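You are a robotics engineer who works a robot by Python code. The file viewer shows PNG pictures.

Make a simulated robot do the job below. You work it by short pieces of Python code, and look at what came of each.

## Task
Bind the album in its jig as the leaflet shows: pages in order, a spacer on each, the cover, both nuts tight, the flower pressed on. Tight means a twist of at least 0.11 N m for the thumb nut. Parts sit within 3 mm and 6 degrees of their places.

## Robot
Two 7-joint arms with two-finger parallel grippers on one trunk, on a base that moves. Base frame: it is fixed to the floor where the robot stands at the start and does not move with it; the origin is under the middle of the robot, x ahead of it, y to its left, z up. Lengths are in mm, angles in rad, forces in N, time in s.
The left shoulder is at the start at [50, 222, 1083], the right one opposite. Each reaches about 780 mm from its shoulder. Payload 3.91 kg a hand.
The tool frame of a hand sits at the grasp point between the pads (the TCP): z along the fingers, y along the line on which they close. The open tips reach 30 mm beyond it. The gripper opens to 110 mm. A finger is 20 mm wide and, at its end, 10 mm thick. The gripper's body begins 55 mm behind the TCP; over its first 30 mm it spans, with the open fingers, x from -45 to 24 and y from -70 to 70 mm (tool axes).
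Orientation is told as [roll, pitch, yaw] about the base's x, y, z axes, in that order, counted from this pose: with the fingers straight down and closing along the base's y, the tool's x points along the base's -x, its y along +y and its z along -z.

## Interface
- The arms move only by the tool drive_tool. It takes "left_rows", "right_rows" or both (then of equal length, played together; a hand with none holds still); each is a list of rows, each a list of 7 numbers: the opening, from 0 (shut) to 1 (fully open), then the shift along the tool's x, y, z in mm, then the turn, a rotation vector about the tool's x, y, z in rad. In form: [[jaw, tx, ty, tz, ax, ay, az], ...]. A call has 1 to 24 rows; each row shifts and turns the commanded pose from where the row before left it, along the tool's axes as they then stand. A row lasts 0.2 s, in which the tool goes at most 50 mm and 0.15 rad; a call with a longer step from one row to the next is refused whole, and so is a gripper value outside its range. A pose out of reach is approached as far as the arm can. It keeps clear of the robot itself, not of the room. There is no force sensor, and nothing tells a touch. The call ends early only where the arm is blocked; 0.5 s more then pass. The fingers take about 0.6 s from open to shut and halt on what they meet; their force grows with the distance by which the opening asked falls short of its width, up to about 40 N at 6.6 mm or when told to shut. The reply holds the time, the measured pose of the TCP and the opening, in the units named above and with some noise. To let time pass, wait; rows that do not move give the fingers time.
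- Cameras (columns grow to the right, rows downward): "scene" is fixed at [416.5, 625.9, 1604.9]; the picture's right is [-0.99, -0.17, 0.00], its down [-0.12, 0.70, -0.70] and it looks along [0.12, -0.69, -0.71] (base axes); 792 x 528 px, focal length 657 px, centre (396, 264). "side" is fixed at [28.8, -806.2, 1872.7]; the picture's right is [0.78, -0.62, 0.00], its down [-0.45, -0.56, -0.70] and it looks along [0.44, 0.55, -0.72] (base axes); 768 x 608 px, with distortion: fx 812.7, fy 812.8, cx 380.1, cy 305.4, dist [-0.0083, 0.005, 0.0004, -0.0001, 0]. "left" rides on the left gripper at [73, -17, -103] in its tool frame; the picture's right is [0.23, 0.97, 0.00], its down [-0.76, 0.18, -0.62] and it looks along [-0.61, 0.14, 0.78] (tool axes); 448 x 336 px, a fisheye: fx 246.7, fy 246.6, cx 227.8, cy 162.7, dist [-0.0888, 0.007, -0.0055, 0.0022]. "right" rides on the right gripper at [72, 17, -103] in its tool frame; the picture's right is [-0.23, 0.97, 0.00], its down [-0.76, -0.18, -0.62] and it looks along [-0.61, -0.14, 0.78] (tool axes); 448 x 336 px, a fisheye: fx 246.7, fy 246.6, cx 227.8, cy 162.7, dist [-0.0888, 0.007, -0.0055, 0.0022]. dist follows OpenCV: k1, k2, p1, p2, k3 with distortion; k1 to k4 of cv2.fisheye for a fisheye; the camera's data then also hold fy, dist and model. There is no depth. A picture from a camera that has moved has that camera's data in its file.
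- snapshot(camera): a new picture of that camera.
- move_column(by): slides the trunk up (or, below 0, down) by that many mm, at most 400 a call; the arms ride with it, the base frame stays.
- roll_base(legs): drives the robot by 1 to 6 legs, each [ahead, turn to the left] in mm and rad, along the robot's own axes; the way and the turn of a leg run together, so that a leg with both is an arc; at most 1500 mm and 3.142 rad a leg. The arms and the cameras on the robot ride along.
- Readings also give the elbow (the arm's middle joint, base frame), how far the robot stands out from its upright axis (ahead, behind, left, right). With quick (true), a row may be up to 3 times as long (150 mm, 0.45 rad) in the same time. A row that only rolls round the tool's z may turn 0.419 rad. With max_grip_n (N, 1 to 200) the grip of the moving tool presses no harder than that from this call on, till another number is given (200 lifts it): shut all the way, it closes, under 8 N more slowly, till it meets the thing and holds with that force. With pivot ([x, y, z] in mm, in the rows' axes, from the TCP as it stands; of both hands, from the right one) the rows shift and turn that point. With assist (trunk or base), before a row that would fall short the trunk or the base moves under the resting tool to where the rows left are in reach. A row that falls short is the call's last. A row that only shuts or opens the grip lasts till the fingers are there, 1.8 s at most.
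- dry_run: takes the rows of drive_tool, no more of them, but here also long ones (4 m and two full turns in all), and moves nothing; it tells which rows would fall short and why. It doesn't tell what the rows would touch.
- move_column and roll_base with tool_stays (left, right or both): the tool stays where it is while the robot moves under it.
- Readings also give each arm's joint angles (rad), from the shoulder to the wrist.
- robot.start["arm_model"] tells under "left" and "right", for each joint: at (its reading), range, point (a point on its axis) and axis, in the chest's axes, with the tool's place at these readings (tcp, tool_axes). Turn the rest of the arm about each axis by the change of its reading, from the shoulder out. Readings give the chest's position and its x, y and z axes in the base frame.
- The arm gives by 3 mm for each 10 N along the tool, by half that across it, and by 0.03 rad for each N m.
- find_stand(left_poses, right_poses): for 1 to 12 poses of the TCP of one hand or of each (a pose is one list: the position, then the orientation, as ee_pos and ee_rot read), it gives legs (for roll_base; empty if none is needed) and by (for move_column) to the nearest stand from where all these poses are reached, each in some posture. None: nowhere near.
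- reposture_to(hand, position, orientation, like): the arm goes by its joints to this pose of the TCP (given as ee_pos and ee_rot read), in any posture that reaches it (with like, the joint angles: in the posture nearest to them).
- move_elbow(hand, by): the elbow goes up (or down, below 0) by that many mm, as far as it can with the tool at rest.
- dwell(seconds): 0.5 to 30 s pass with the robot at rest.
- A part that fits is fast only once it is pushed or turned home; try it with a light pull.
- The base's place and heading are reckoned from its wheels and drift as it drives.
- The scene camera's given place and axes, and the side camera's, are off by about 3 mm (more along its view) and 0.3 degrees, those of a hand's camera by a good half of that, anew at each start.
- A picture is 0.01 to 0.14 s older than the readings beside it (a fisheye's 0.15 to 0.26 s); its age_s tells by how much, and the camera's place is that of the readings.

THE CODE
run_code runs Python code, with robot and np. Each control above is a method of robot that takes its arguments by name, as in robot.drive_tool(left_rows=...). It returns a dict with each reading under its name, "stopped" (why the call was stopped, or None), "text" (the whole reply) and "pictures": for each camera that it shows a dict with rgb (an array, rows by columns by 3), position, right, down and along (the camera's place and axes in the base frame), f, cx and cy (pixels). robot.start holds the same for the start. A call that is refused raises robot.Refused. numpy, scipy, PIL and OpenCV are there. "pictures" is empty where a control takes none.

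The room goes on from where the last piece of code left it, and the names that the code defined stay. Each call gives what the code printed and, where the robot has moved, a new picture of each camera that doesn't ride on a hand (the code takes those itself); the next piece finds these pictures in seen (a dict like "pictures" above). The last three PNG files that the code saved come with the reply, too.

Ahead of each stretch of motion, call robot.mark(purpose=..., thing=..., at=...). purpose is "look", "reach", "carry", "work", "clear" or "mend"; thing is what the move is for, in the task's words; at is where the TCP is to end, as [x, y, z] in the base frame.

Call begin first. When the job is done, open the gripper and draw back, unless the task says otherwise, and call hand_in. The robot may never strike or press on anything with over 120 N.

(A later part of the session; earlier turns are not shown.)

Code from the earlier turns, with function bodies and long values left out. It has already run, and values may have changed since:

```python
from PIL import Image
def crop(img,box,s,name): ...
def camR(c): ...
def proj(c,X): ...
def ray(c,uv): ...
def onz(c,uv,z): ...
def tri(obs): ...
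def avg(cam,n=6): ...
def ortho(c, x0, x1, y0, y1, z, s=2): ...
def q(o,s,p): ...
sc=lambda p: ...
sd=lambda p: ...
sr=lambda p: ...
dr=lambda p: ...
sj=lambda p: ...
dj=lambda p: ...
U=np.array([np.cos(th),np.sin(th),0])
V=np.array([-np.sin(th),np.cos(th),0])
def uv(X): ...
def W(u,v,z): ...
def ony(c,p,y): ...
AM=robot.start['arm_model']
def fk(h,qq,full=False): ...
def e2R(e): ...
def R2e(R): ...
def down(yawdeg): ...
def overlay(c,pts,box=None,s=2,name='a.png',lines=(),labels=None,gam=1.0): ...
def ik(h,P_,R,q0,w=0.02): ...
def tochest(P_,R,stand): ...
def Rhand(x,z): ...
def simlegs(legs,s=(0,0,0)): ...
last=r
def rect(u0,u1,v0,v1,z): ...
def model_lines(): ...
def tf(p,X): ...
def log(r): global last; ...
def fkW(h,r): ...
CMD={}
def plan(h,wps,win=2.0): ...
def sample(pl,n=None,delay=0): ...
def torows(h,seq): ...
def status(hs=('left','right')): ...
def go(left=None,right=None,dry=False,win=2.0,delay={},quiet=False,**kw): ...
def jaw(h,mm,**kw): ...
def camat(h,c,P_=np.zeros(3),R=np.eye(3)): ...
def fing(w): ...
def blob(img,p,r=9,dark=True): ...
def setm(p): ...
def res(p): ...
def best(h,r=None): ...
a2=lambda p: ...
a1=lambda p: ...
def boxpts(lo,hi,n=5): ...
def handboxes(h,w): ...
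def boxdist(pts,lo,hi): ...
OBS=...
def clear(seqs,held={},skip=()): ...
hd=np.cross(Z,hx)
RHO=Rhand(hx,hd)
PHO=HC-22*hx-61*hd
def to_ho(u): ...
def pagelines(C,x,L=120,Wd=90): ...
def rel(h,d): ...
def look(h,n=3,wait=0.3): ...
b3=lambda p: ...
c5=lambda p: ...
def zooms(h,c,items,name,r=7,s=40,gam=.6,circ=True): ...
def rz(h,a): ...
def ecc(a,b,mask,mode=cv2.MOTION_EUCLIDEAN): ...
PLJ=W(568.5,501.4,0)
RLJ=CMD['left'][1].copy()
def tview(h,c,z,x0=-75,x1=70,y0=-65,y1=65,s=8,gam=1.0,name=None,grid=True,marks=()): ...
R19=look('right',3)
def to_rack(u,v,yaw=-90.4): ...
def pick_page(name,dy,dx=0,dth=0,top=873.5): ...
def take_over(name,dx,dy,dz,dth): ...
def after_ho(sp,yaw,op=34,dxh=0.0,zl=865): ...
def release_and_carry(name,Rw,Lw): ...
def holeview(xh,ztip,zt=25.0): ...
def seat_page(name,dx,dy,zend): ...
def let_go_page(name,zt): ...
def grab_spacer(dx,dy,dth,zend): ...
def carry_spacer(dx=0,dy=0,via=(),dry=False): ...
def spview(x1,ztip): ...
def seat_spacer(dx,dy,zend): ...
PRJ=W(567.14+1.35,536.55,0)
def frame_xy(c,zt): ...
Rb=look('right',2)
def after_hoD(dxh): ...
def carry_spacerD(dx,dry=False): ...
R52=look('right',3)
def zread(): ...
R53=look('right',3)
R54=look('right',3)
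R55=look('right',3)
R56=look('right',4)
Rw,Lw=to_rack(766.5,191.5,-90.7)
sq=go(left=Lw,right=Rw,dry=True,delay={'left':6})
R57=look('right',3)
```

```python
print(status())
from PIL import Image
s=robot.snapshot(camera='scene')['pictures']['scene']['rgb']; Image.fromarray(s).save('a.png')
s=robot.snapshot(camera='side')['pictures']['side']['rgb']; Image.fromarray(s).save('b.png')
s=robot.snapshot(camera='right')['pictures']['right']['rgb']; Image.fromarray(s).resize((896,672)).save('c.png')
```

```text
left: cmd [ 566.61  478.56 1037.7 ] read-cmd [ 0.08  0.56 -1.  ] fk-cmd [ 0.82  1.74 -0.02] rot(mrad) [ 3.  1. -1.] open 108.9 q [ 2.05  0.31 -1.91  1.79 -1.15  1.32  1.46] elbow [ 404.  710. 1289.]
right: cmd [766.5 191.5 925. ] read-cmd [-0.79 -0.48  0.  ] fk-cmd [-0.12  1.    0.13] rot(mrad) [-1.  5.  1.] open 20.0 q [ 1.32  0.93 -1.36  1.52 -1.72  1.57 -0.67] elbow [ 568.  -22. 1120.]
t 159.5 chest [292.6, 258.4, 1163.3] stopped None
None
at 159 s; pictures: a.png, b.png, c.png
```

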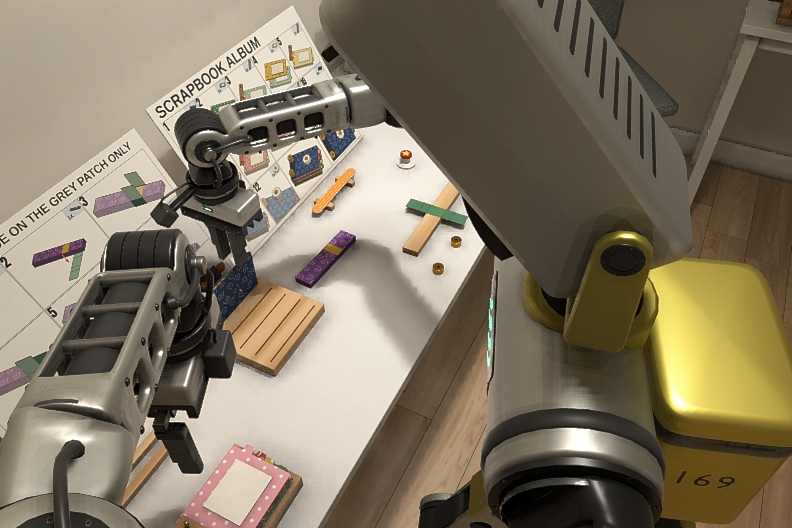

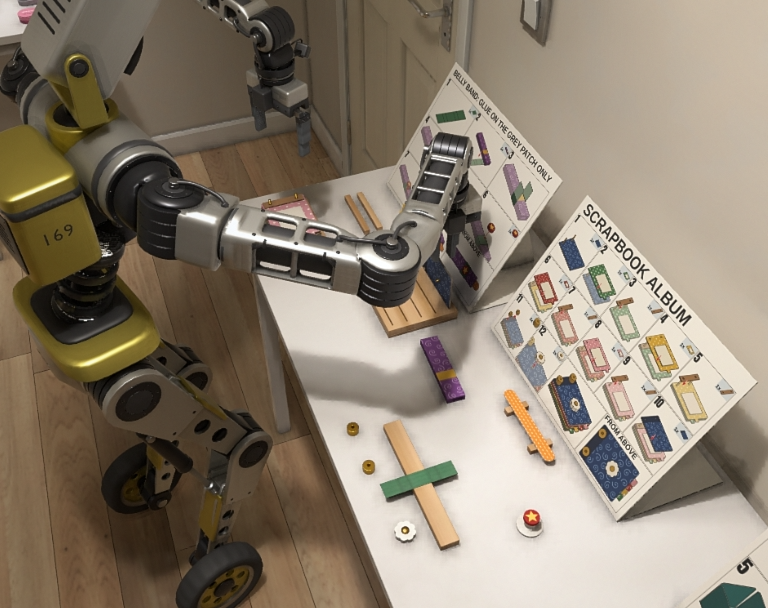

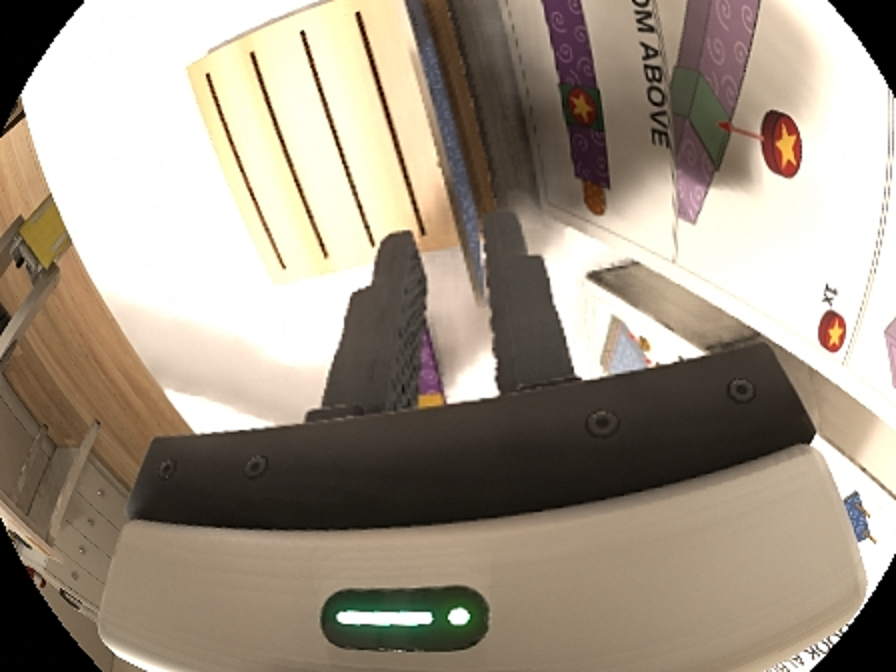

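```python
L,R=pick_page('cover',1.7,dx=0,dth=0.002)
Image.fromarray(L['rgb'].astype(np.uint8)).resize((896,672)).save('c.png')
```

```text
rows 5
right: cmd [768.2  191.48 889.5 ] read-cmd [-1.05  0.29  0.  ] fk-cmd [0.42 1.61 0.32] rot(mrad) [-1.  3.  5.] open 20.0 q [ 1.26  0.91 -1.38  1.48 -1.75  1.5  -0.68] elbow [ 572.  -18. 1106.]
t 160.8 chest [292.6, 258.4, 1163.3] stopped None
right: cmd [768.2  191.48 889.5 ] read-cmd [-1.05  0.29 -0.1 ] fk-cmd [0.26 2.63 0.27] rot(mrad) [-1.  8. -1.] open 2.1 q [ 1.26  0.9  -1.38  1.48 -1.75  1.5  -0.68] elbow [ 572.  -18. 1106.]
t 161.4 chest [292.6, 258.4, 1163.3] stopped None
rows 21
right: cmd [556.34 408.66 975.  ] read-cmd [1.38 0.59 2.5 ] fk-cmd [2.11 1.03 1.7 ] rot(mrad) [-0. -1. -0.] open 2.0 q [ 0.67  0.85 -1.07  1.86 -0.54  0.81 -0.08] elbow [ 520.  -21. 1007.]
t 166.1 chest [292.1, 256.6, 1163.3] stopped None
at 166 s; pictures: scene, side, a.png, b.png, c.png
```

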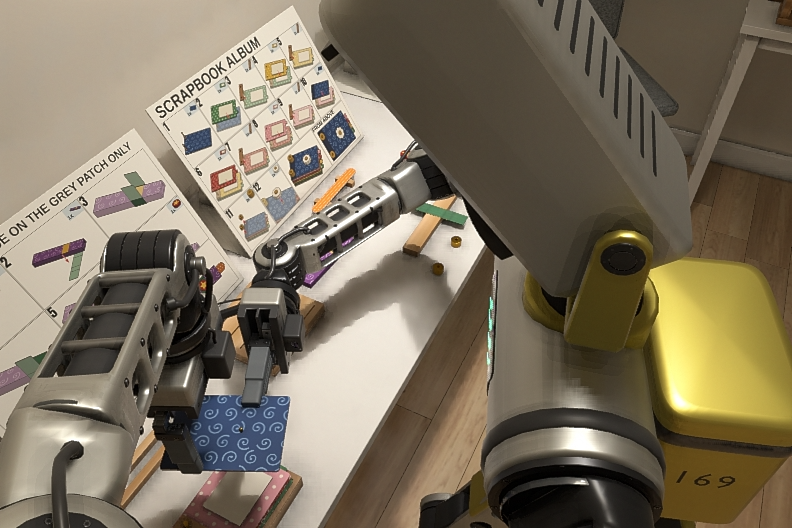

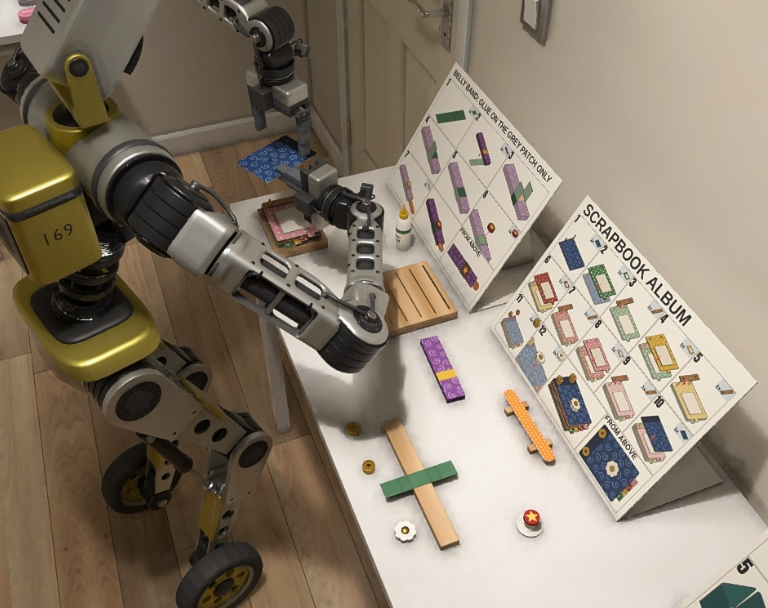

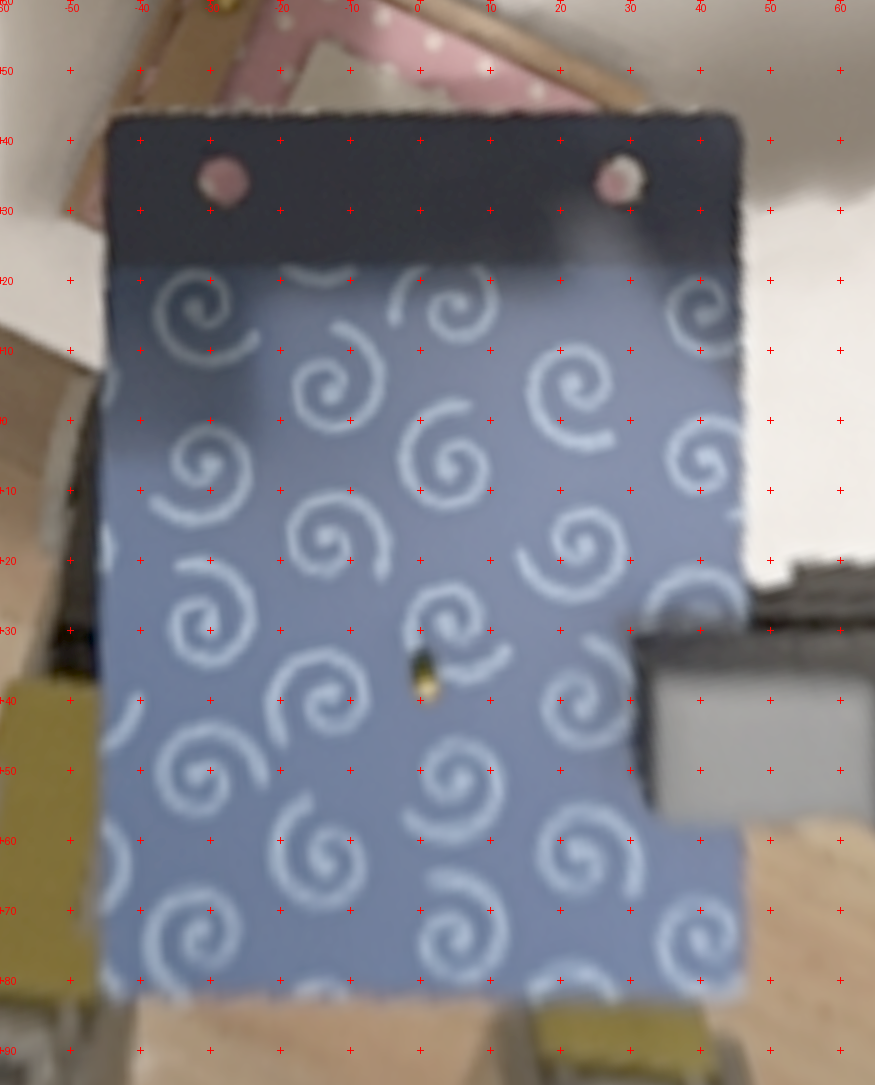

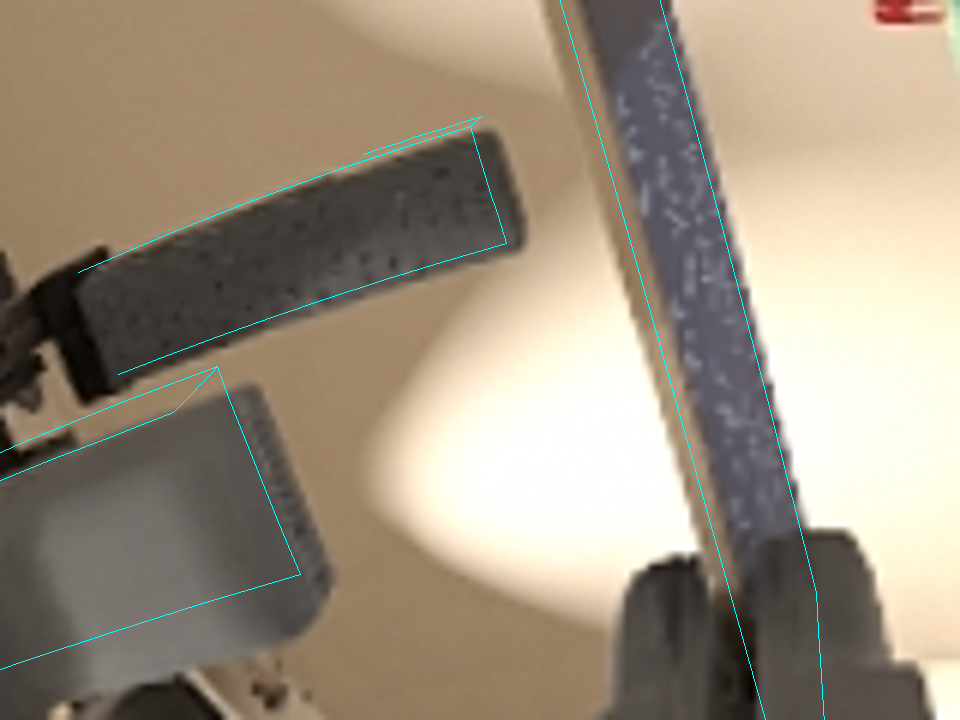

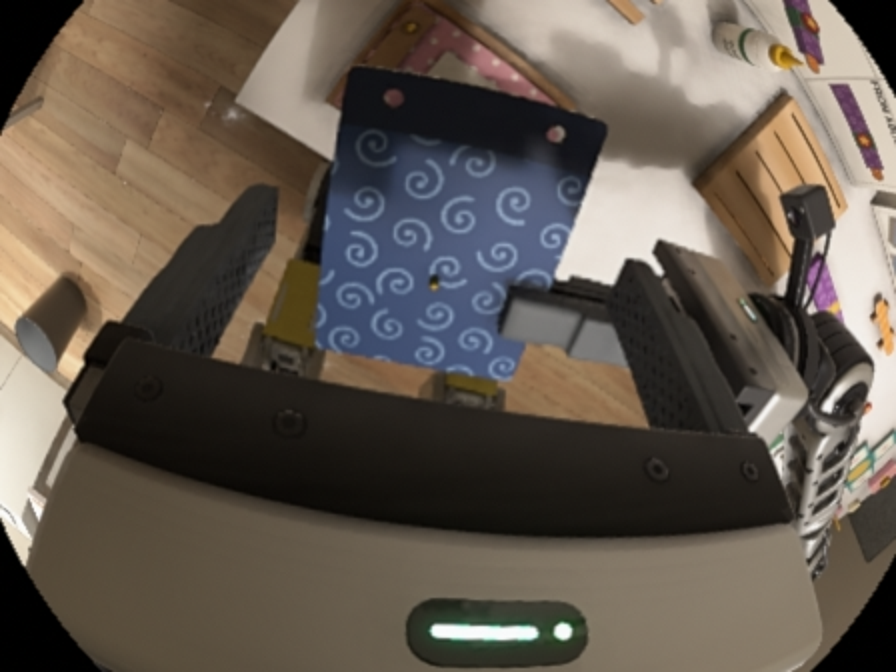

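```python
from scipy import ndimage as ndi
def edges_at(c,h,z,xs,ylo=(-52,-38),yhi=(38,52)):
    s=8
    a=tview(h,c,z,-90,60,-60,60,s,1.0,None,False).astype(float)
    out=[]
    for x in xs:
        r=int((60-x)*s); prof=a[r-12:r+12].mean(0)
        g=np.linalg.norm(ndi.gaussian_filter1d(prof,2,axis=0,order=1),axis=1)
        res=[]
        for lo,hi in (ylo,yhi):
            i0,i1=int((lo+60)*s),int((hi+60)*s); i=i0+np.argmax(g[i0:i1]); res.append((i+.5)/s-60)
        out.append((x,*res,res[1]-res[0],(res[0]+res[1])/2))
    return np.array(out)
print(edges_at(L,'left',60,[38,33,28,20,12,0,-10,-20,-55,-62,-70,-76]).round(2))
zooms('left',L,[(34.6,-27.8,60,3.1),(34.6,27.9,60,3.1),(-32,0.3,59,2),(-32,0.3,53,2)],'a.png',r=7,s=30)
tview('left',L,59.5,-95,60,-60,65,7,.6,'b.png');
```

```text
[[ 38.   -44.56  45.06  89.62   0.25]
 [ 33.   -44.94  44.81  89.75  -0.06]
 [ 28.   -44.56  44.94  89.5    0.19]
 [ 20.   -44.81  44.94  89.75   0.06]
 [ 12.   -44.44  45.06  89.5    0.31]
 [  0.   -48.19  45.19  93.38  -1.5 ]
 [-10.   -44.94  44.94  89.88   0.  ]
 [-20.   -45.06  51.56  96.62   3.25]
 [-55.   -44.94  44.69  89.62  -0.12]
 [-62.   -40.81  45.31  86.12   2.25]
 [-70.   -38.81  43.94  82.75   2.56]
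 [-76.   -44.94  45.31  90.25   0.19]]
at 166 s; pictures: a.png, b.png
```

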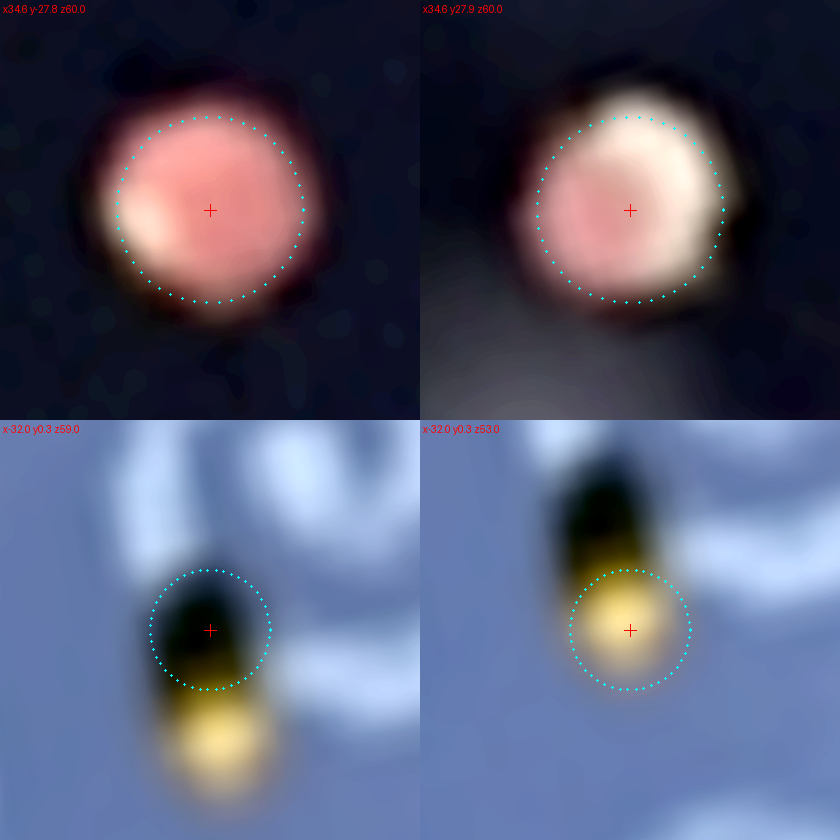

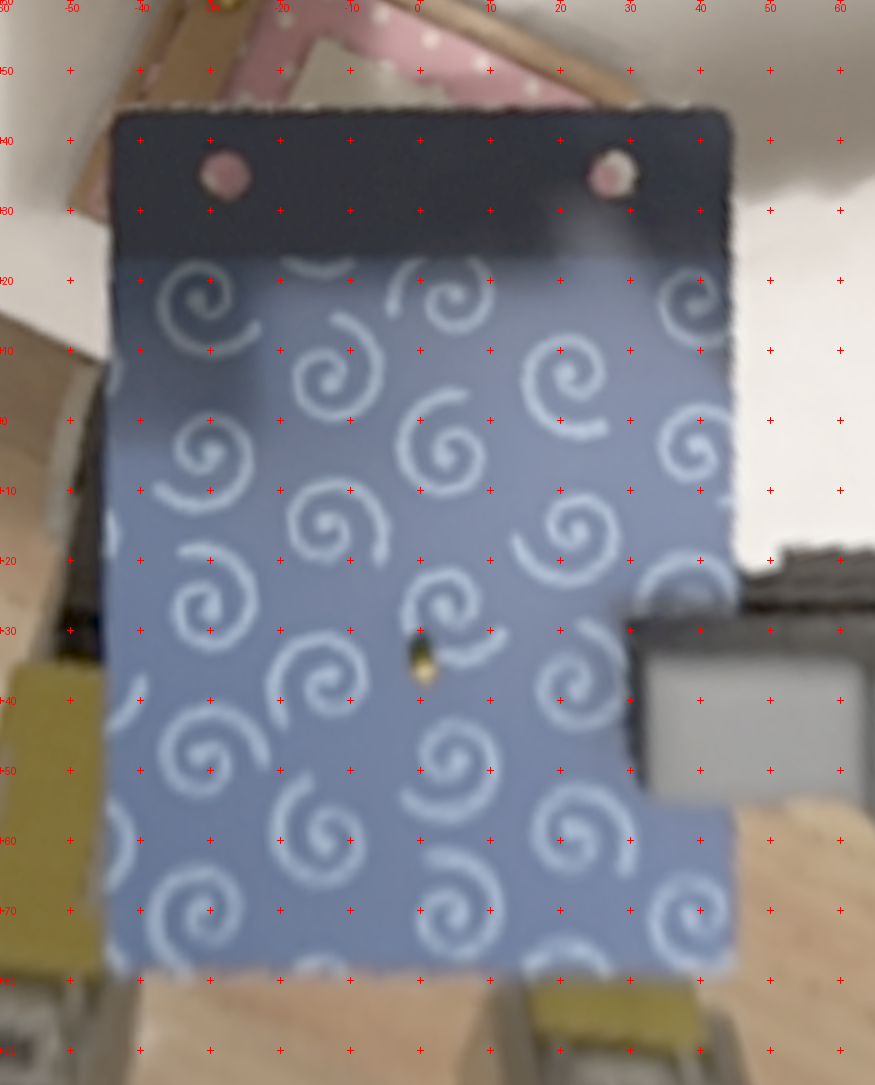

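```python
L,R=take_over('cover',0.0,0.1,34.4,0.0)
print(edges_at(L,'left',24.3,[38,33,28,20,-20,-25,-55,-62]).round(2))
zooms('left',L,[(34.6,-27.8,25.8,3.1),(34.6,27.9,25.8,3.1)],'c.png',r=7,s=30)
```

```text
rows 5
left: cmd [ 566.65  478.47 1003.3 ] read-cmd [ 1.43 -0.49  0.1 ] fk-cmd [ 1.36  0.29 -0.96] rot(mrad) [ 0.  1. -2.] open 98.6 q [ 1.99  0.3  -1.95  1.8  -1.22  1.26  1.48] elbow [ 412.  713. 1275.]
t 168.0 chest [292.1, 256.7, 1163.3] stopped None
left: cmd [ 566.65  478.47 1003.3 ] read-cmd [ 1.37 -0.3   0.1 ] fk-cmd [ 1.7   0.39 -0.95] rot(mrad) [ 2.  2. -2.] open 89.0 q [ 1.99  0.3  -1.95  1.8  -1.22  1.26  1.48] elbow [ 412.  713. 1275.]
t 168.8 chest [292.1, 256.6, 1163.3] stopped None
[[ 38.   -44.56  44.06  88.62  -0.25]
 [ 33.   -44.44  44.06  88.5   -0.19]
 [ 28.   -44.44  43.94  88.38  -0.25]
 [ 20.   -44.56  44.06  88.62  -0.25]
 [-20.   -44.69  48.69  93.38   2.  ]
 [-25.   -44.56  44.56  89.12   0.  ]
 [-55.   -44.69  38.56  83.25  -3.06]
 [-62.   -42.44  44.69  87.12   1.12]]
at 169 s; pictures: scene, side, a.png, b.png, c.png
```

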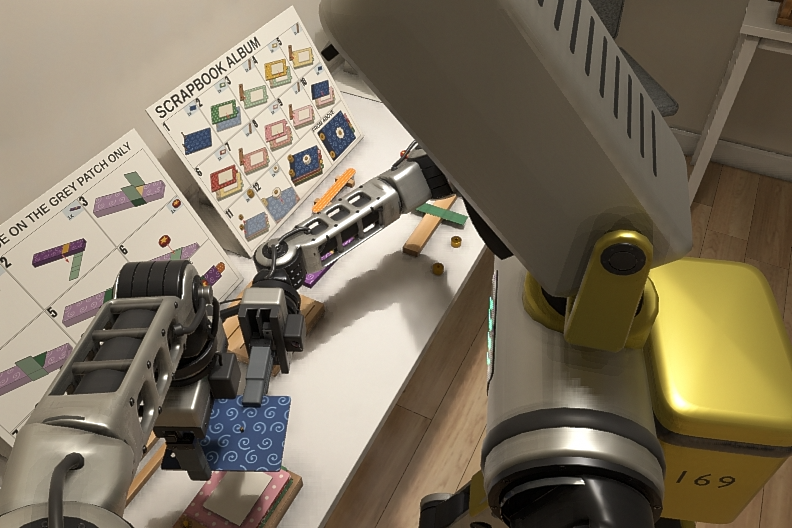

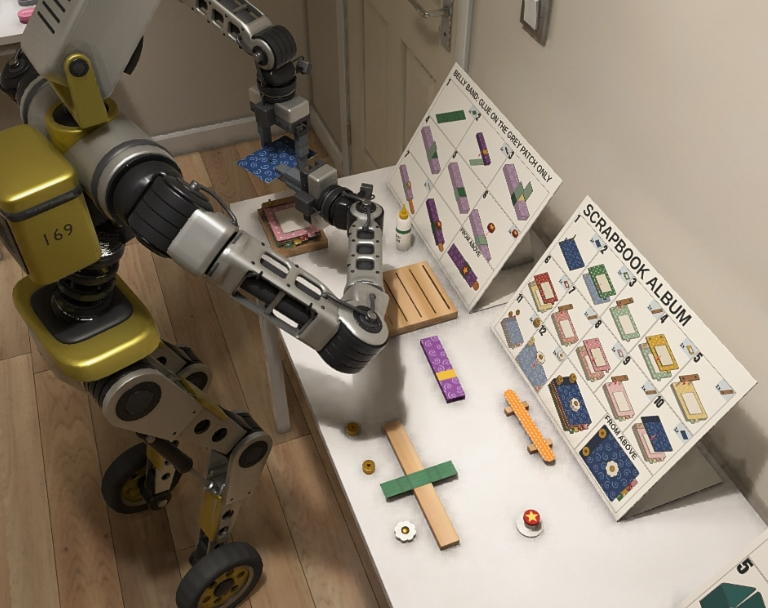

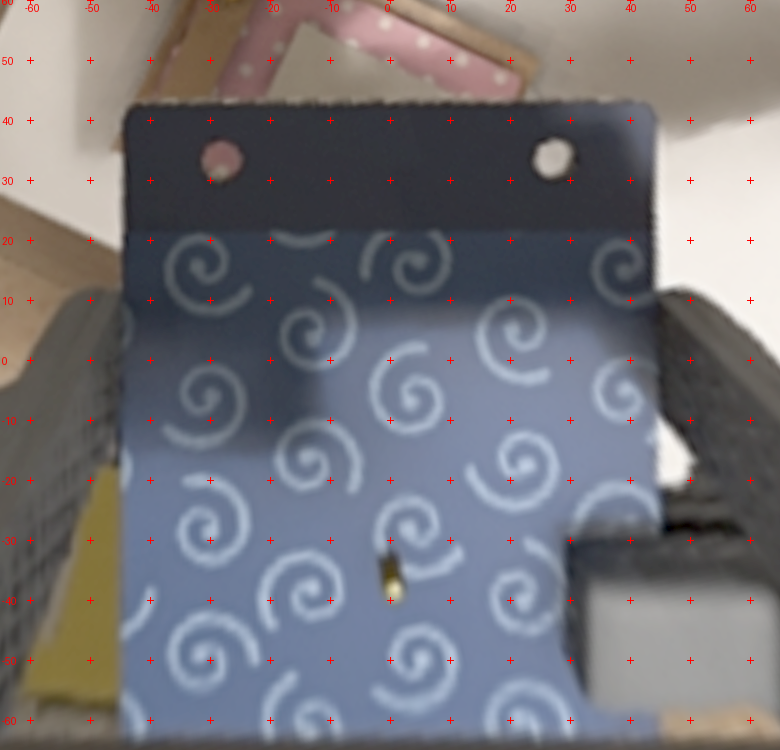

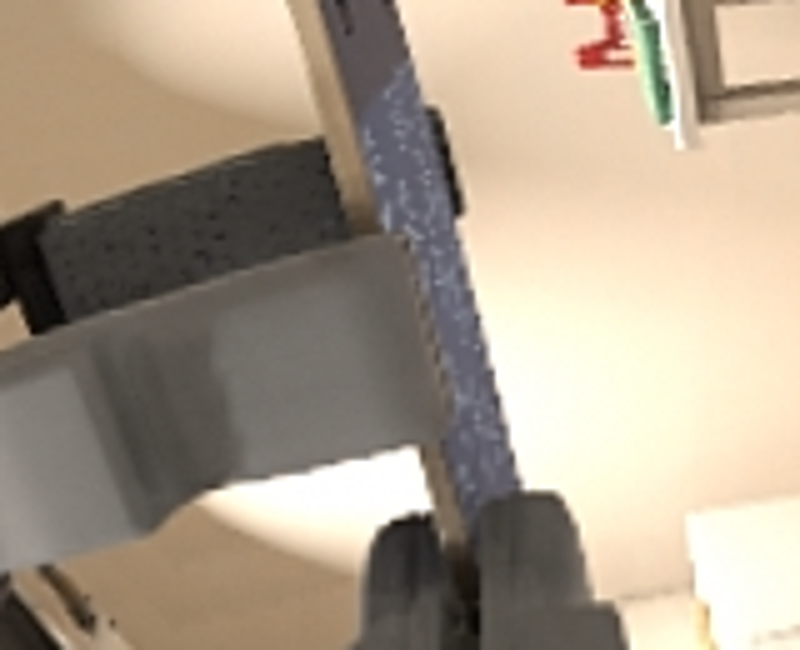

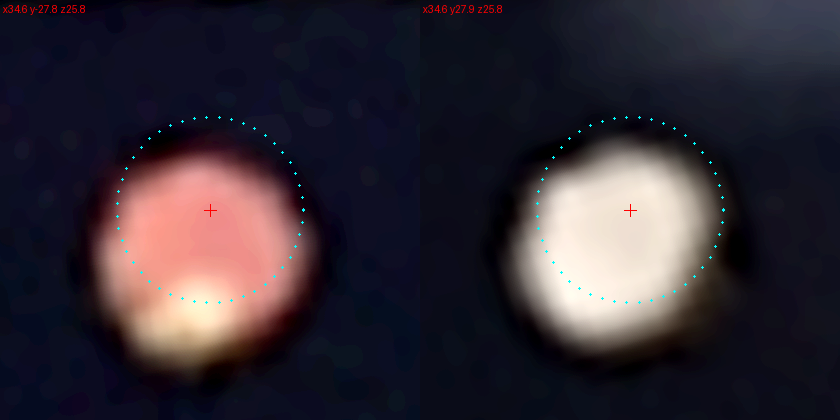

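```python
print(U,V,W(0,0,0),uv(PLJ),uv(PRJ))
xh=33.2
pj=PLJ+(35-xh)*V+W(-0.9,-0.5,0)
Rw=[(PHO-45*hd,RHO,24,38),(W(585,245,950),down(-92),36,42,0.145),(W(540,50,915),down(-35),36,46,0.145),(W(512,-25,880),down(-10),36,36,0.145),(W(512,-25,850),None,36,20)]
Lw=[(W(567,484,965),down(228),None,32),(pj+[0,0,885],RLJ,None,28),(pj+[0,0,867],RLJ,None,9)]
seqs=go(left=Lw,right=Rw,delay={'left':8},dry=True)
print(last.keys())
```

```text
[ 0.96 -0.29  0.  ] [0.29 0.96 0.  ] [0. 0. 0.] [568.5 501.4   0. ] [568.49 536.55   0.  ]
rows 28
every row is in reach
dict_keys(['stopped', 'text', 'time', 'left_ee_pos', 'left_ee_rot', 'left_opening', 'left_joint angles', 'left_elbow', 'right_ee_pos', 'right_ee_rot', 'right_opening', 'right_joint angles', 'right_elbow', "left joints allow a turn about the tool's z of", 'trunk travel left (down, up)', 'robot x, y, heading', 'stands out', 'chest position', 'chest axes', 'pictures'])
at 169 s; pictures: scene, side
```

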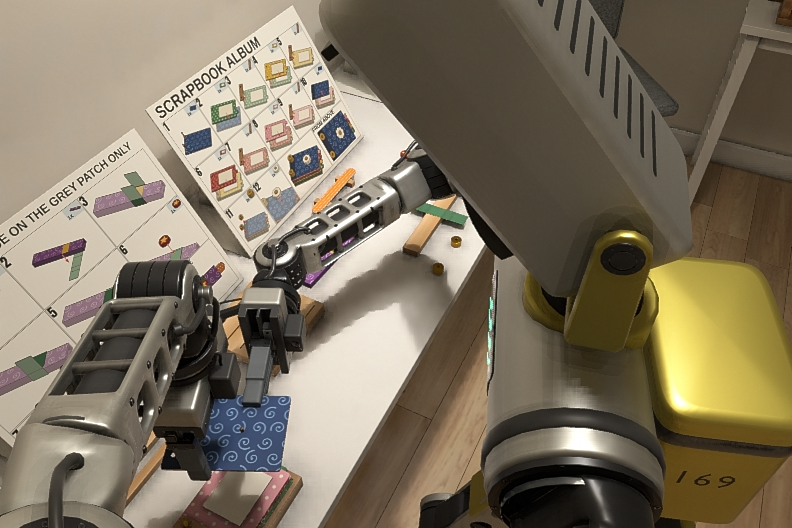

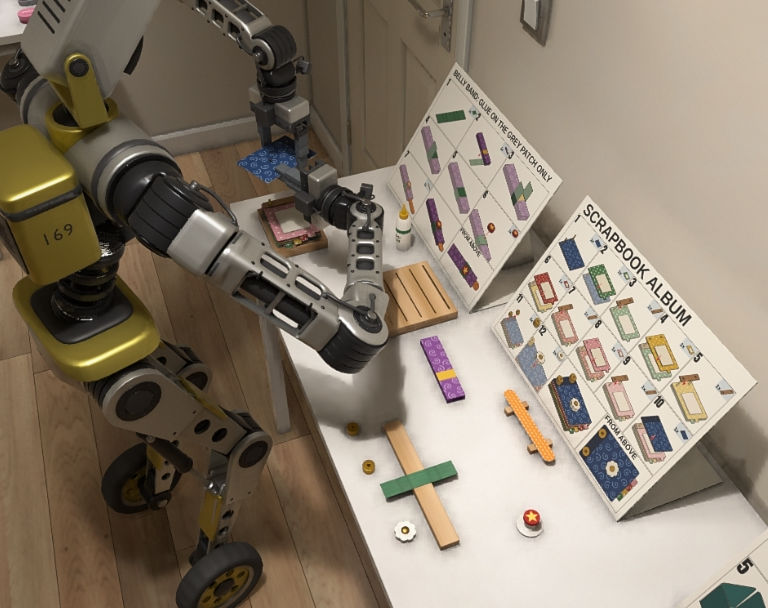

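```python
def qtrace(h,seq,every=3):
    q=np.array(last[h+'_joint angles'])
    for i,(P_,R_,j) in enumerate(seq):
        q,e,er=ik(h,P_,R_,q)
        if i%every==0 or i==len(seq)-1: print(i,uv(P_).round(0),q.round(2),round(e,1),round(er,3))
    return q
qn=qtrace('right',seqs['right'])
print(np.array(AM['right']['range']))
clear(seqs,held={'left':((-80,43),(-45,45),(18,28))} if False else {},skip=())
print(OBS)
```

```text
0 [561. 400. 975.] [ 2.54 -0.25 -0.97  0.14 -0.58  0.37  1.07] 465.6 0.916
3 [577. 351. 972.] [ 2.54 -0.19 -0.97  0.14 -0.57  0.47  0.94] 453.8 1.088
6 [579. 323. 966.] [ 2.55 -0.15 -1.02  0.14 -0.6   0.62  0.72] 451.3 1.343
9 [581. 295. 960.] [ 2.58 -0.11 -1.11  0.14 -0.71  0.77  0.41] 451.5 1.567
12 [583. 267. 954.] [ 2.66 -0.1  -1.32  0.14 -0.95  0.89 -0.12] 450.4 1.715
15 [580. 225. 946.] [ 2.73 -0.12 -1.53  0.14 -1.25  0.96 -0.81] 433.6 1.713
18 [561. 143. 932.] [ 2.77 -0.06 -1.53  0.14 -1.32  1.06 -1.33] 399.2 1.672
21 [542.  60. 916.] [ 2.81 -0.01 -1.41  0.14 -1.52  1.18 -1.86] 370.1 1.628
24 [517. -12. 884.] [ 2.85  0.03 -1.33  0.14 -1.7   1.32 -2.39] 337.2 1.549
27 [512. -25. 850.] [ 2.86  0.04 -1.52  0.14 -1.53  1.39 -2.49] 315.5 1.475
[[-1.15  2.97]
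 [-0.4   2.57]
 [-2.57  2.57]
 [ 0.03  2.51]
 [-2.86  2.86]
 [-2.01  2.01]
 [-3.    3.  ]]
{('left', 'f-', 'posts'): (21, 18), ('left', 'f+', 'posts'): (21, 19)}
{'rack': ((643, 142, 780), (781, 288, 800)), 'glue': ((743, 340, 780), (779, 376, 892)), 'jig': ((516, 414, 780), (624, 553, 804)), 'posts': ((540, 534, 780), (605, 544, 836)), 'table': ((468, -1000, 700), (1100, 625, 781)), 'cover': ((760, 150, 780), (772, 280, 874))}
at 169 s; pictures: none, as the robot has not moved
```

```python
def qtrace(h,seq,every=3,q=None):
    q=np.array(last[h+'_joint angles']) if q is None else q
    Rc=np.array(last['chest axes']).T; pc=np.array(last['chest position'])
    for i,(P_,R_,j) in enumerate(seq):
        q,e,er=ik(h,Rc.T@(P_-pc),Rc.T@R_,q)
        if i%every==0 or i==len(seq)-1: print(i,uv(P_).round(0),q.round(2),round(e,1),round(er,3))
    return q
qn=qtrace('right',seqs['right'])
```

```text
0 [561. 400. 975.] [ 0.65  0.87 -1.05  1.86 -0.52  0.84 -0.1 ] 0.0 0.0
3 [577. 351. 972.] [ 0.76  0.98 -1.06  1.83 -0.63  1.04 -0.09] 0.0 0.0
6 [579. 323. 966.] [ 0.95  1.01 -1.13  1.87 -0.91  1.22 -0.03] 0.0 0.0
9 [581. 295. 960.] [ 1.1   1.02 -1.18  1.97 -1.19  1.39  0.  ] 0.0 0.0
12 [583. 267. 954.] [ 1.21  1.01 -1.25  2.12 -1.47  1.55  0.01] 0.0 0.0
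15 [580. 225. 946.] [ 1.25  1.09 -1.32  2.3  -1.7   1.64 -0.14] 0.0 0.0
18 [561. 143. 932.] [ 1.18  1.45 -1.35  2.42 -1.73  1.5  -0.77] 0.0 0.0
21 [542.  60. 916.] [ 1.12  1.8  -1.43  2.43 -1.74  1.3  -1.5 ] 0.0 0.0
24 [517. -12. 884.] [ 1.03  2.02 -1.59  2.36 -1.78  1.05 -2.19] 0.0 0.0
27 [512. -25. 850.] [ 1.    1.98 -1.7   2.29 -1.86  0.93 -2.26] 0.0 0.0
at 169 s; pictures: none, as the robot has not moved
```

```python
OBS.pop('cover',None)
Rw=[(PHO-45*hd,RHO,24,38),(W(590,245,950),down(-92),36,42,0.145),(W(555,50,915),down(-35),36,46,0.145),(W(513,-24,878),down(-5),36,36,0.145),(W(512,-25,850),None,36,20)]
release_and_carry('cover',Rw,Lw)
L=holeview(33.2,32.0,25.8)
tview('left',L,24.3,-65,60,-65,65,6,.6,'c.png');
```

```text
right: cmd [556.34 408.66 975.  ] read-cmd [1.25 0.34 1.4 ] fk-cmd [1.47 0.65 1.48] rot(mrad) [-0. -1. -0.] open 16.2 q [ 0.67  0.85 -1.07  1.86 -0.54  0.81 -0.08] elbow [ 516.  -22. 1002.]
t 169.4 chest [292.1, 256.6, 1163.3] stopped None
rows 28
left: cmd [567.6 502.7 867. ] read-cmd [ 1.3   1.98 -0.2 ] fk-cmd [ 1.43  1.25 -0.77] rot(mrad) [-4.  0.  0.] open 89.0 q [ 1.82  0.23 -2.25  1.75 -1.4   0.92  2.62] elbow [ 437.  699. 1225.]
right: cmd [512. -25. 850.] read-cmd [ 0.88 -0.56 -1.  ] fk-cmd [-0.76  0.56 -1.17] rot(mrad) [ 1.  6. -4.] open 36.2 q [ 0.99  1.97 -1.71  2.28 -1.87  0.92 -2.34] elbow [ 331. -158. 1218.]
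t 175.8 chest [291.7, 257.2, 1166.6] stopped None
at 176 s; pictures: scene, side, a.png, b.png, c.png
```

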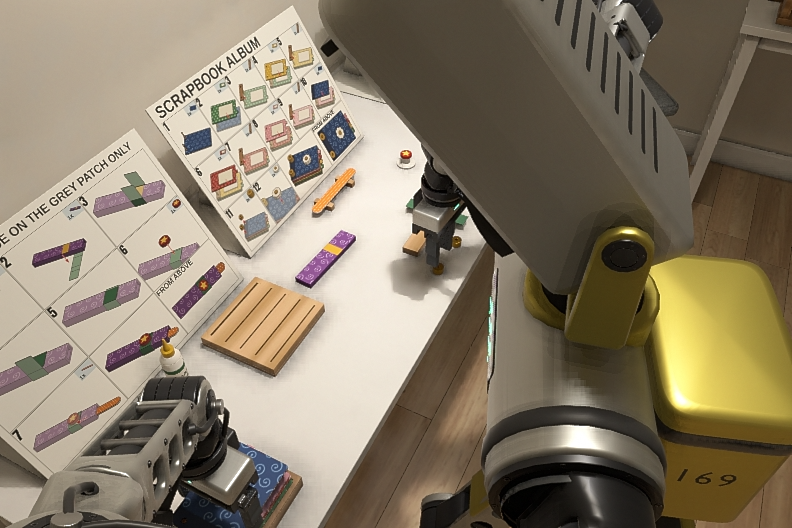

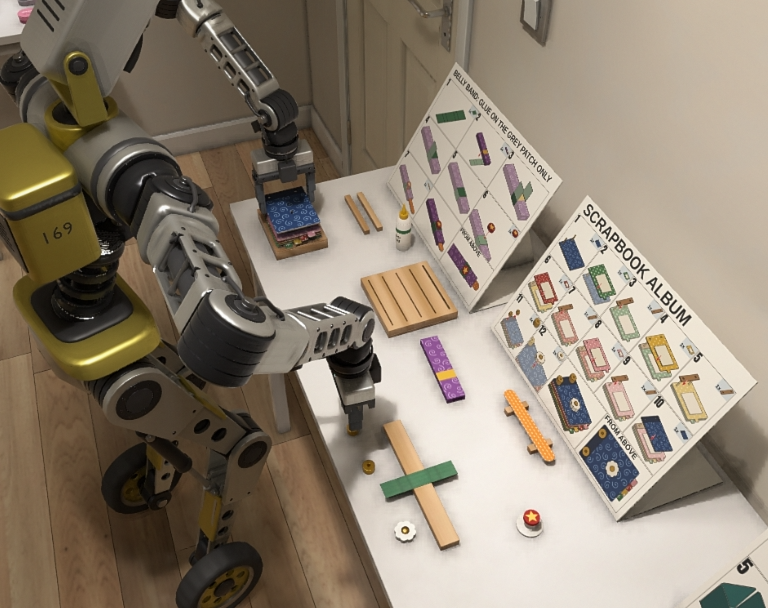

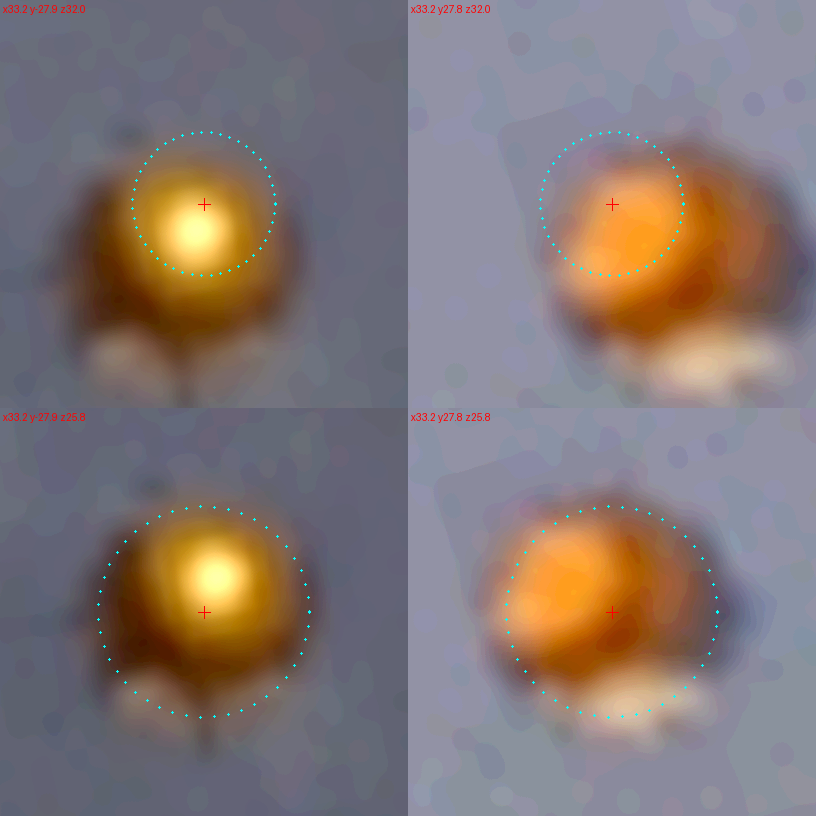

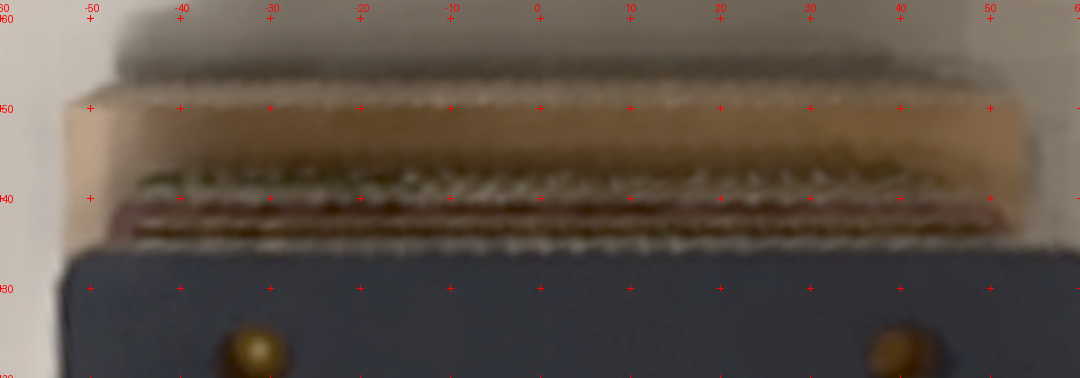

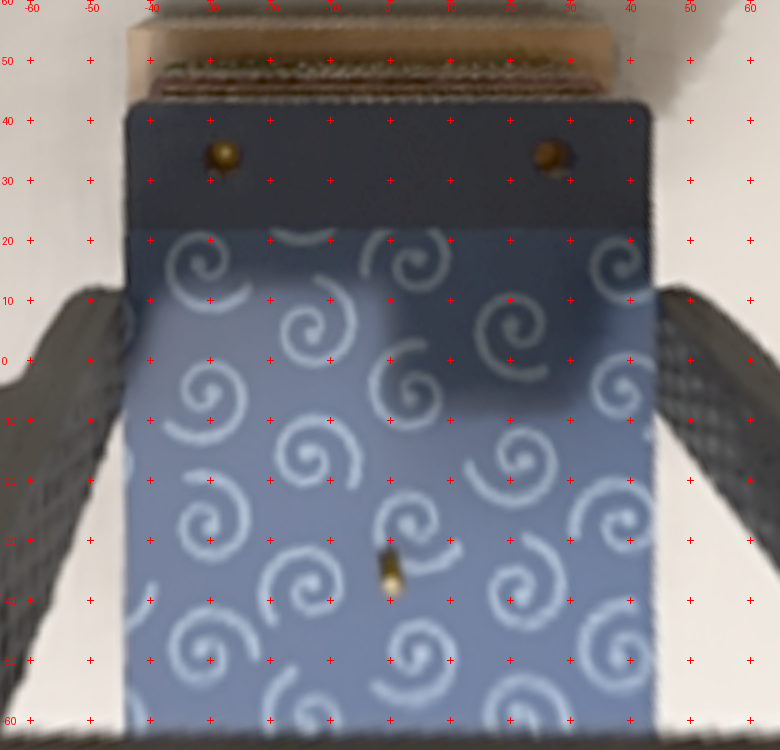

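```python
p=rel('left',(-0.5,0.15,0))
robot.mark(purpose='carry',thing='cover',at=[float(p[0]),float(p[1]),851.5])
go(left=[(np.r_[p[:2],865],None,None,3),(np.r_[p[:2],859.5],None,None,3)],win=1.0)
L=holeview(33.2,24.5,25.8)
tview('left',L,24.3,-65,60,-65,65,6,.6,'c.png');
```

```text
rows 4
left: cmd [567.74 502.2  859.5 ] read-cmd [ 1.68  0.45 -0.1 ] fk-cmd [ 1.79  1.28 -0.06] rot(mrad) [-3.  1.  2.] open 89.0 q [ 1.8   0.22 -2.26  1.74 -1.41  0.92  2.62] elbow [ 442.  693. 1220.]
t 176.9 chest [291.7, 257.2, 1166.5] stopped None
at 177 s; pictures: scene, side, a.png, b.png, c.png
```

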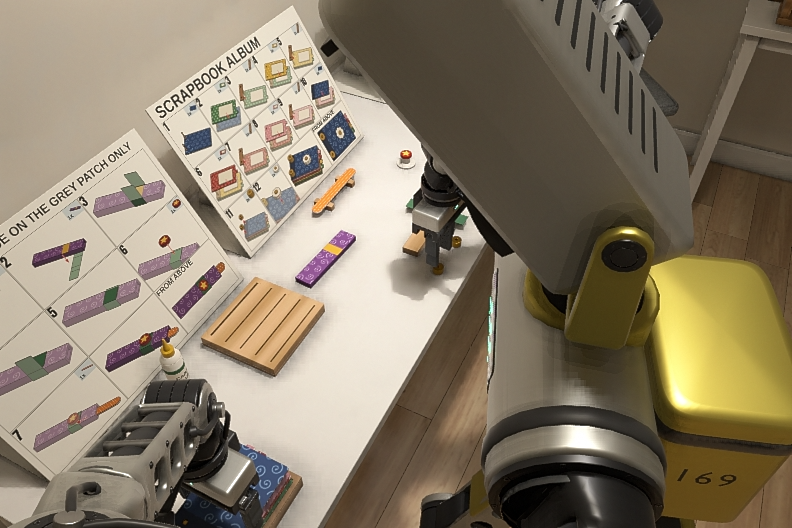

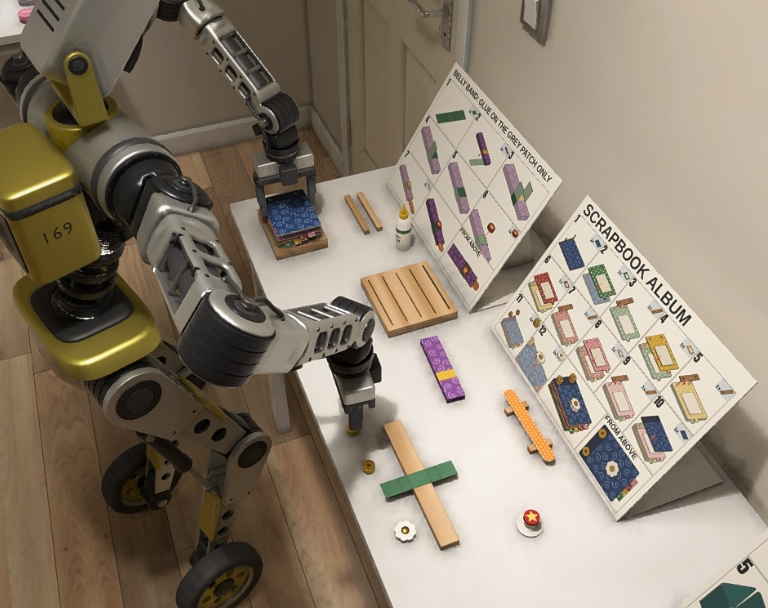

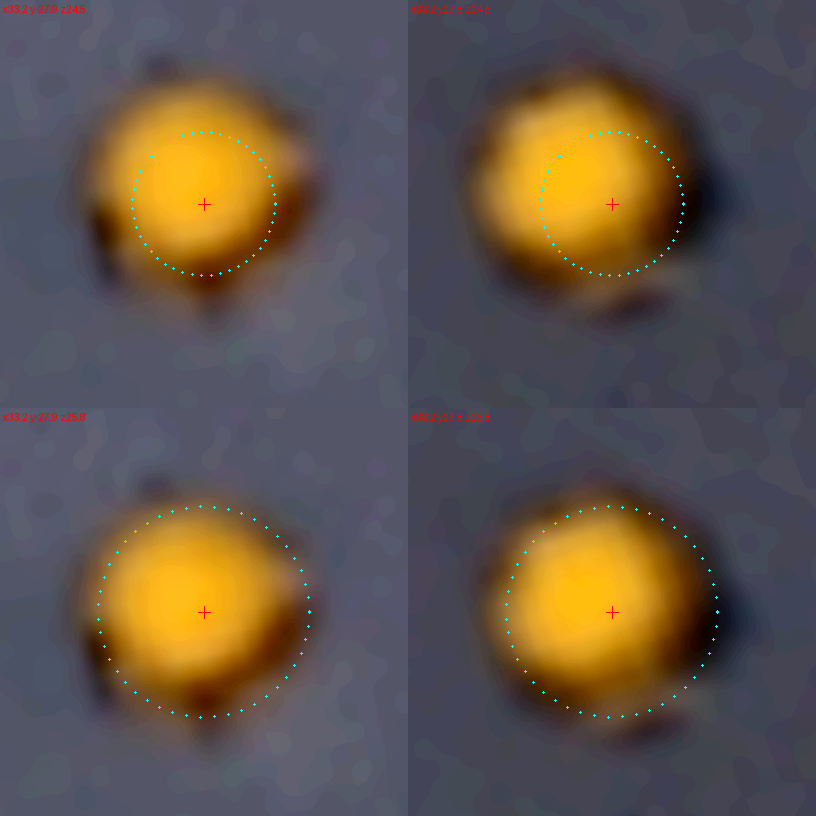

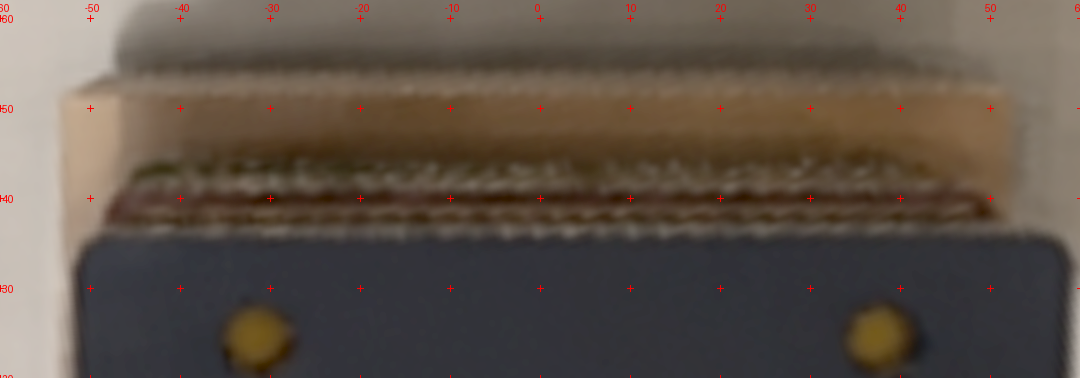

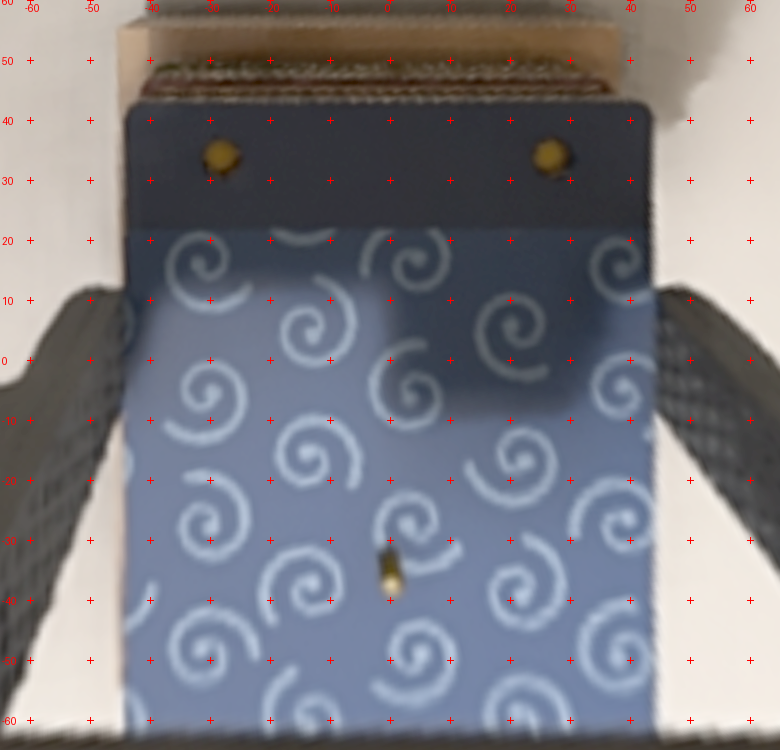

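```python
p=rel('left',(0.25,-0.35,0))
go(left=[(np.r_[p[:2],856],None,None,3.0),(np.r_[p[:2],851.3],None,None,3)],win=1.0)
L=look('left',4)
zooms('left',L,[(33.3,-28.1,16.3,2.4),(33.3,27.6,16.3,2.4),(33.3,-28.1,24.3,3.1),(33.3,27.6,24.3,3.1)],'a.png',r=7,s=30)
tview('left',L,24.3,-65,60,-65,65,6,.6,'c.png')
print(edges_at(L,'left',24.3,[38,33,28,20,-20,-25,-45,-55]).round(2))
```

```text
rows 4
left: cmd [567.4  502.45 851.3 ] read-cmd [1.62 2.89 1.5 ] fk-cmd [0.89 1.15 1.28] rot(mrad) [-0. -1.  0.] open 89.0 q [ 1.79  0.22 -2.27  1.74 -1.42  0.9   2.63] elbow [ 443.  693. 1219.]
t 177.9 chest [291.5, 257.2, 1166.6] stopped None
[[ 38.   -45.69  44.06  89.75  -0.81]
 [ 33.   -45.56  44.06  89.62  -0.75]
 [ 28.   -45.44  43.94  89.38  -0.75]
 [ 20.   -45.31  44.06  89.38  -0.62]
 [-20.   -49.06  44.31  93.38  -2.38]
 [-25.   -50.94  43.56  94.5   -3.69]
 [-45.   -45.56  44.19  89.75  -0.69]
 [-55.   -45.19  44.44  89.62  -0.38]]
at 178 s; pictures: scene, side, a.png, c.png
```

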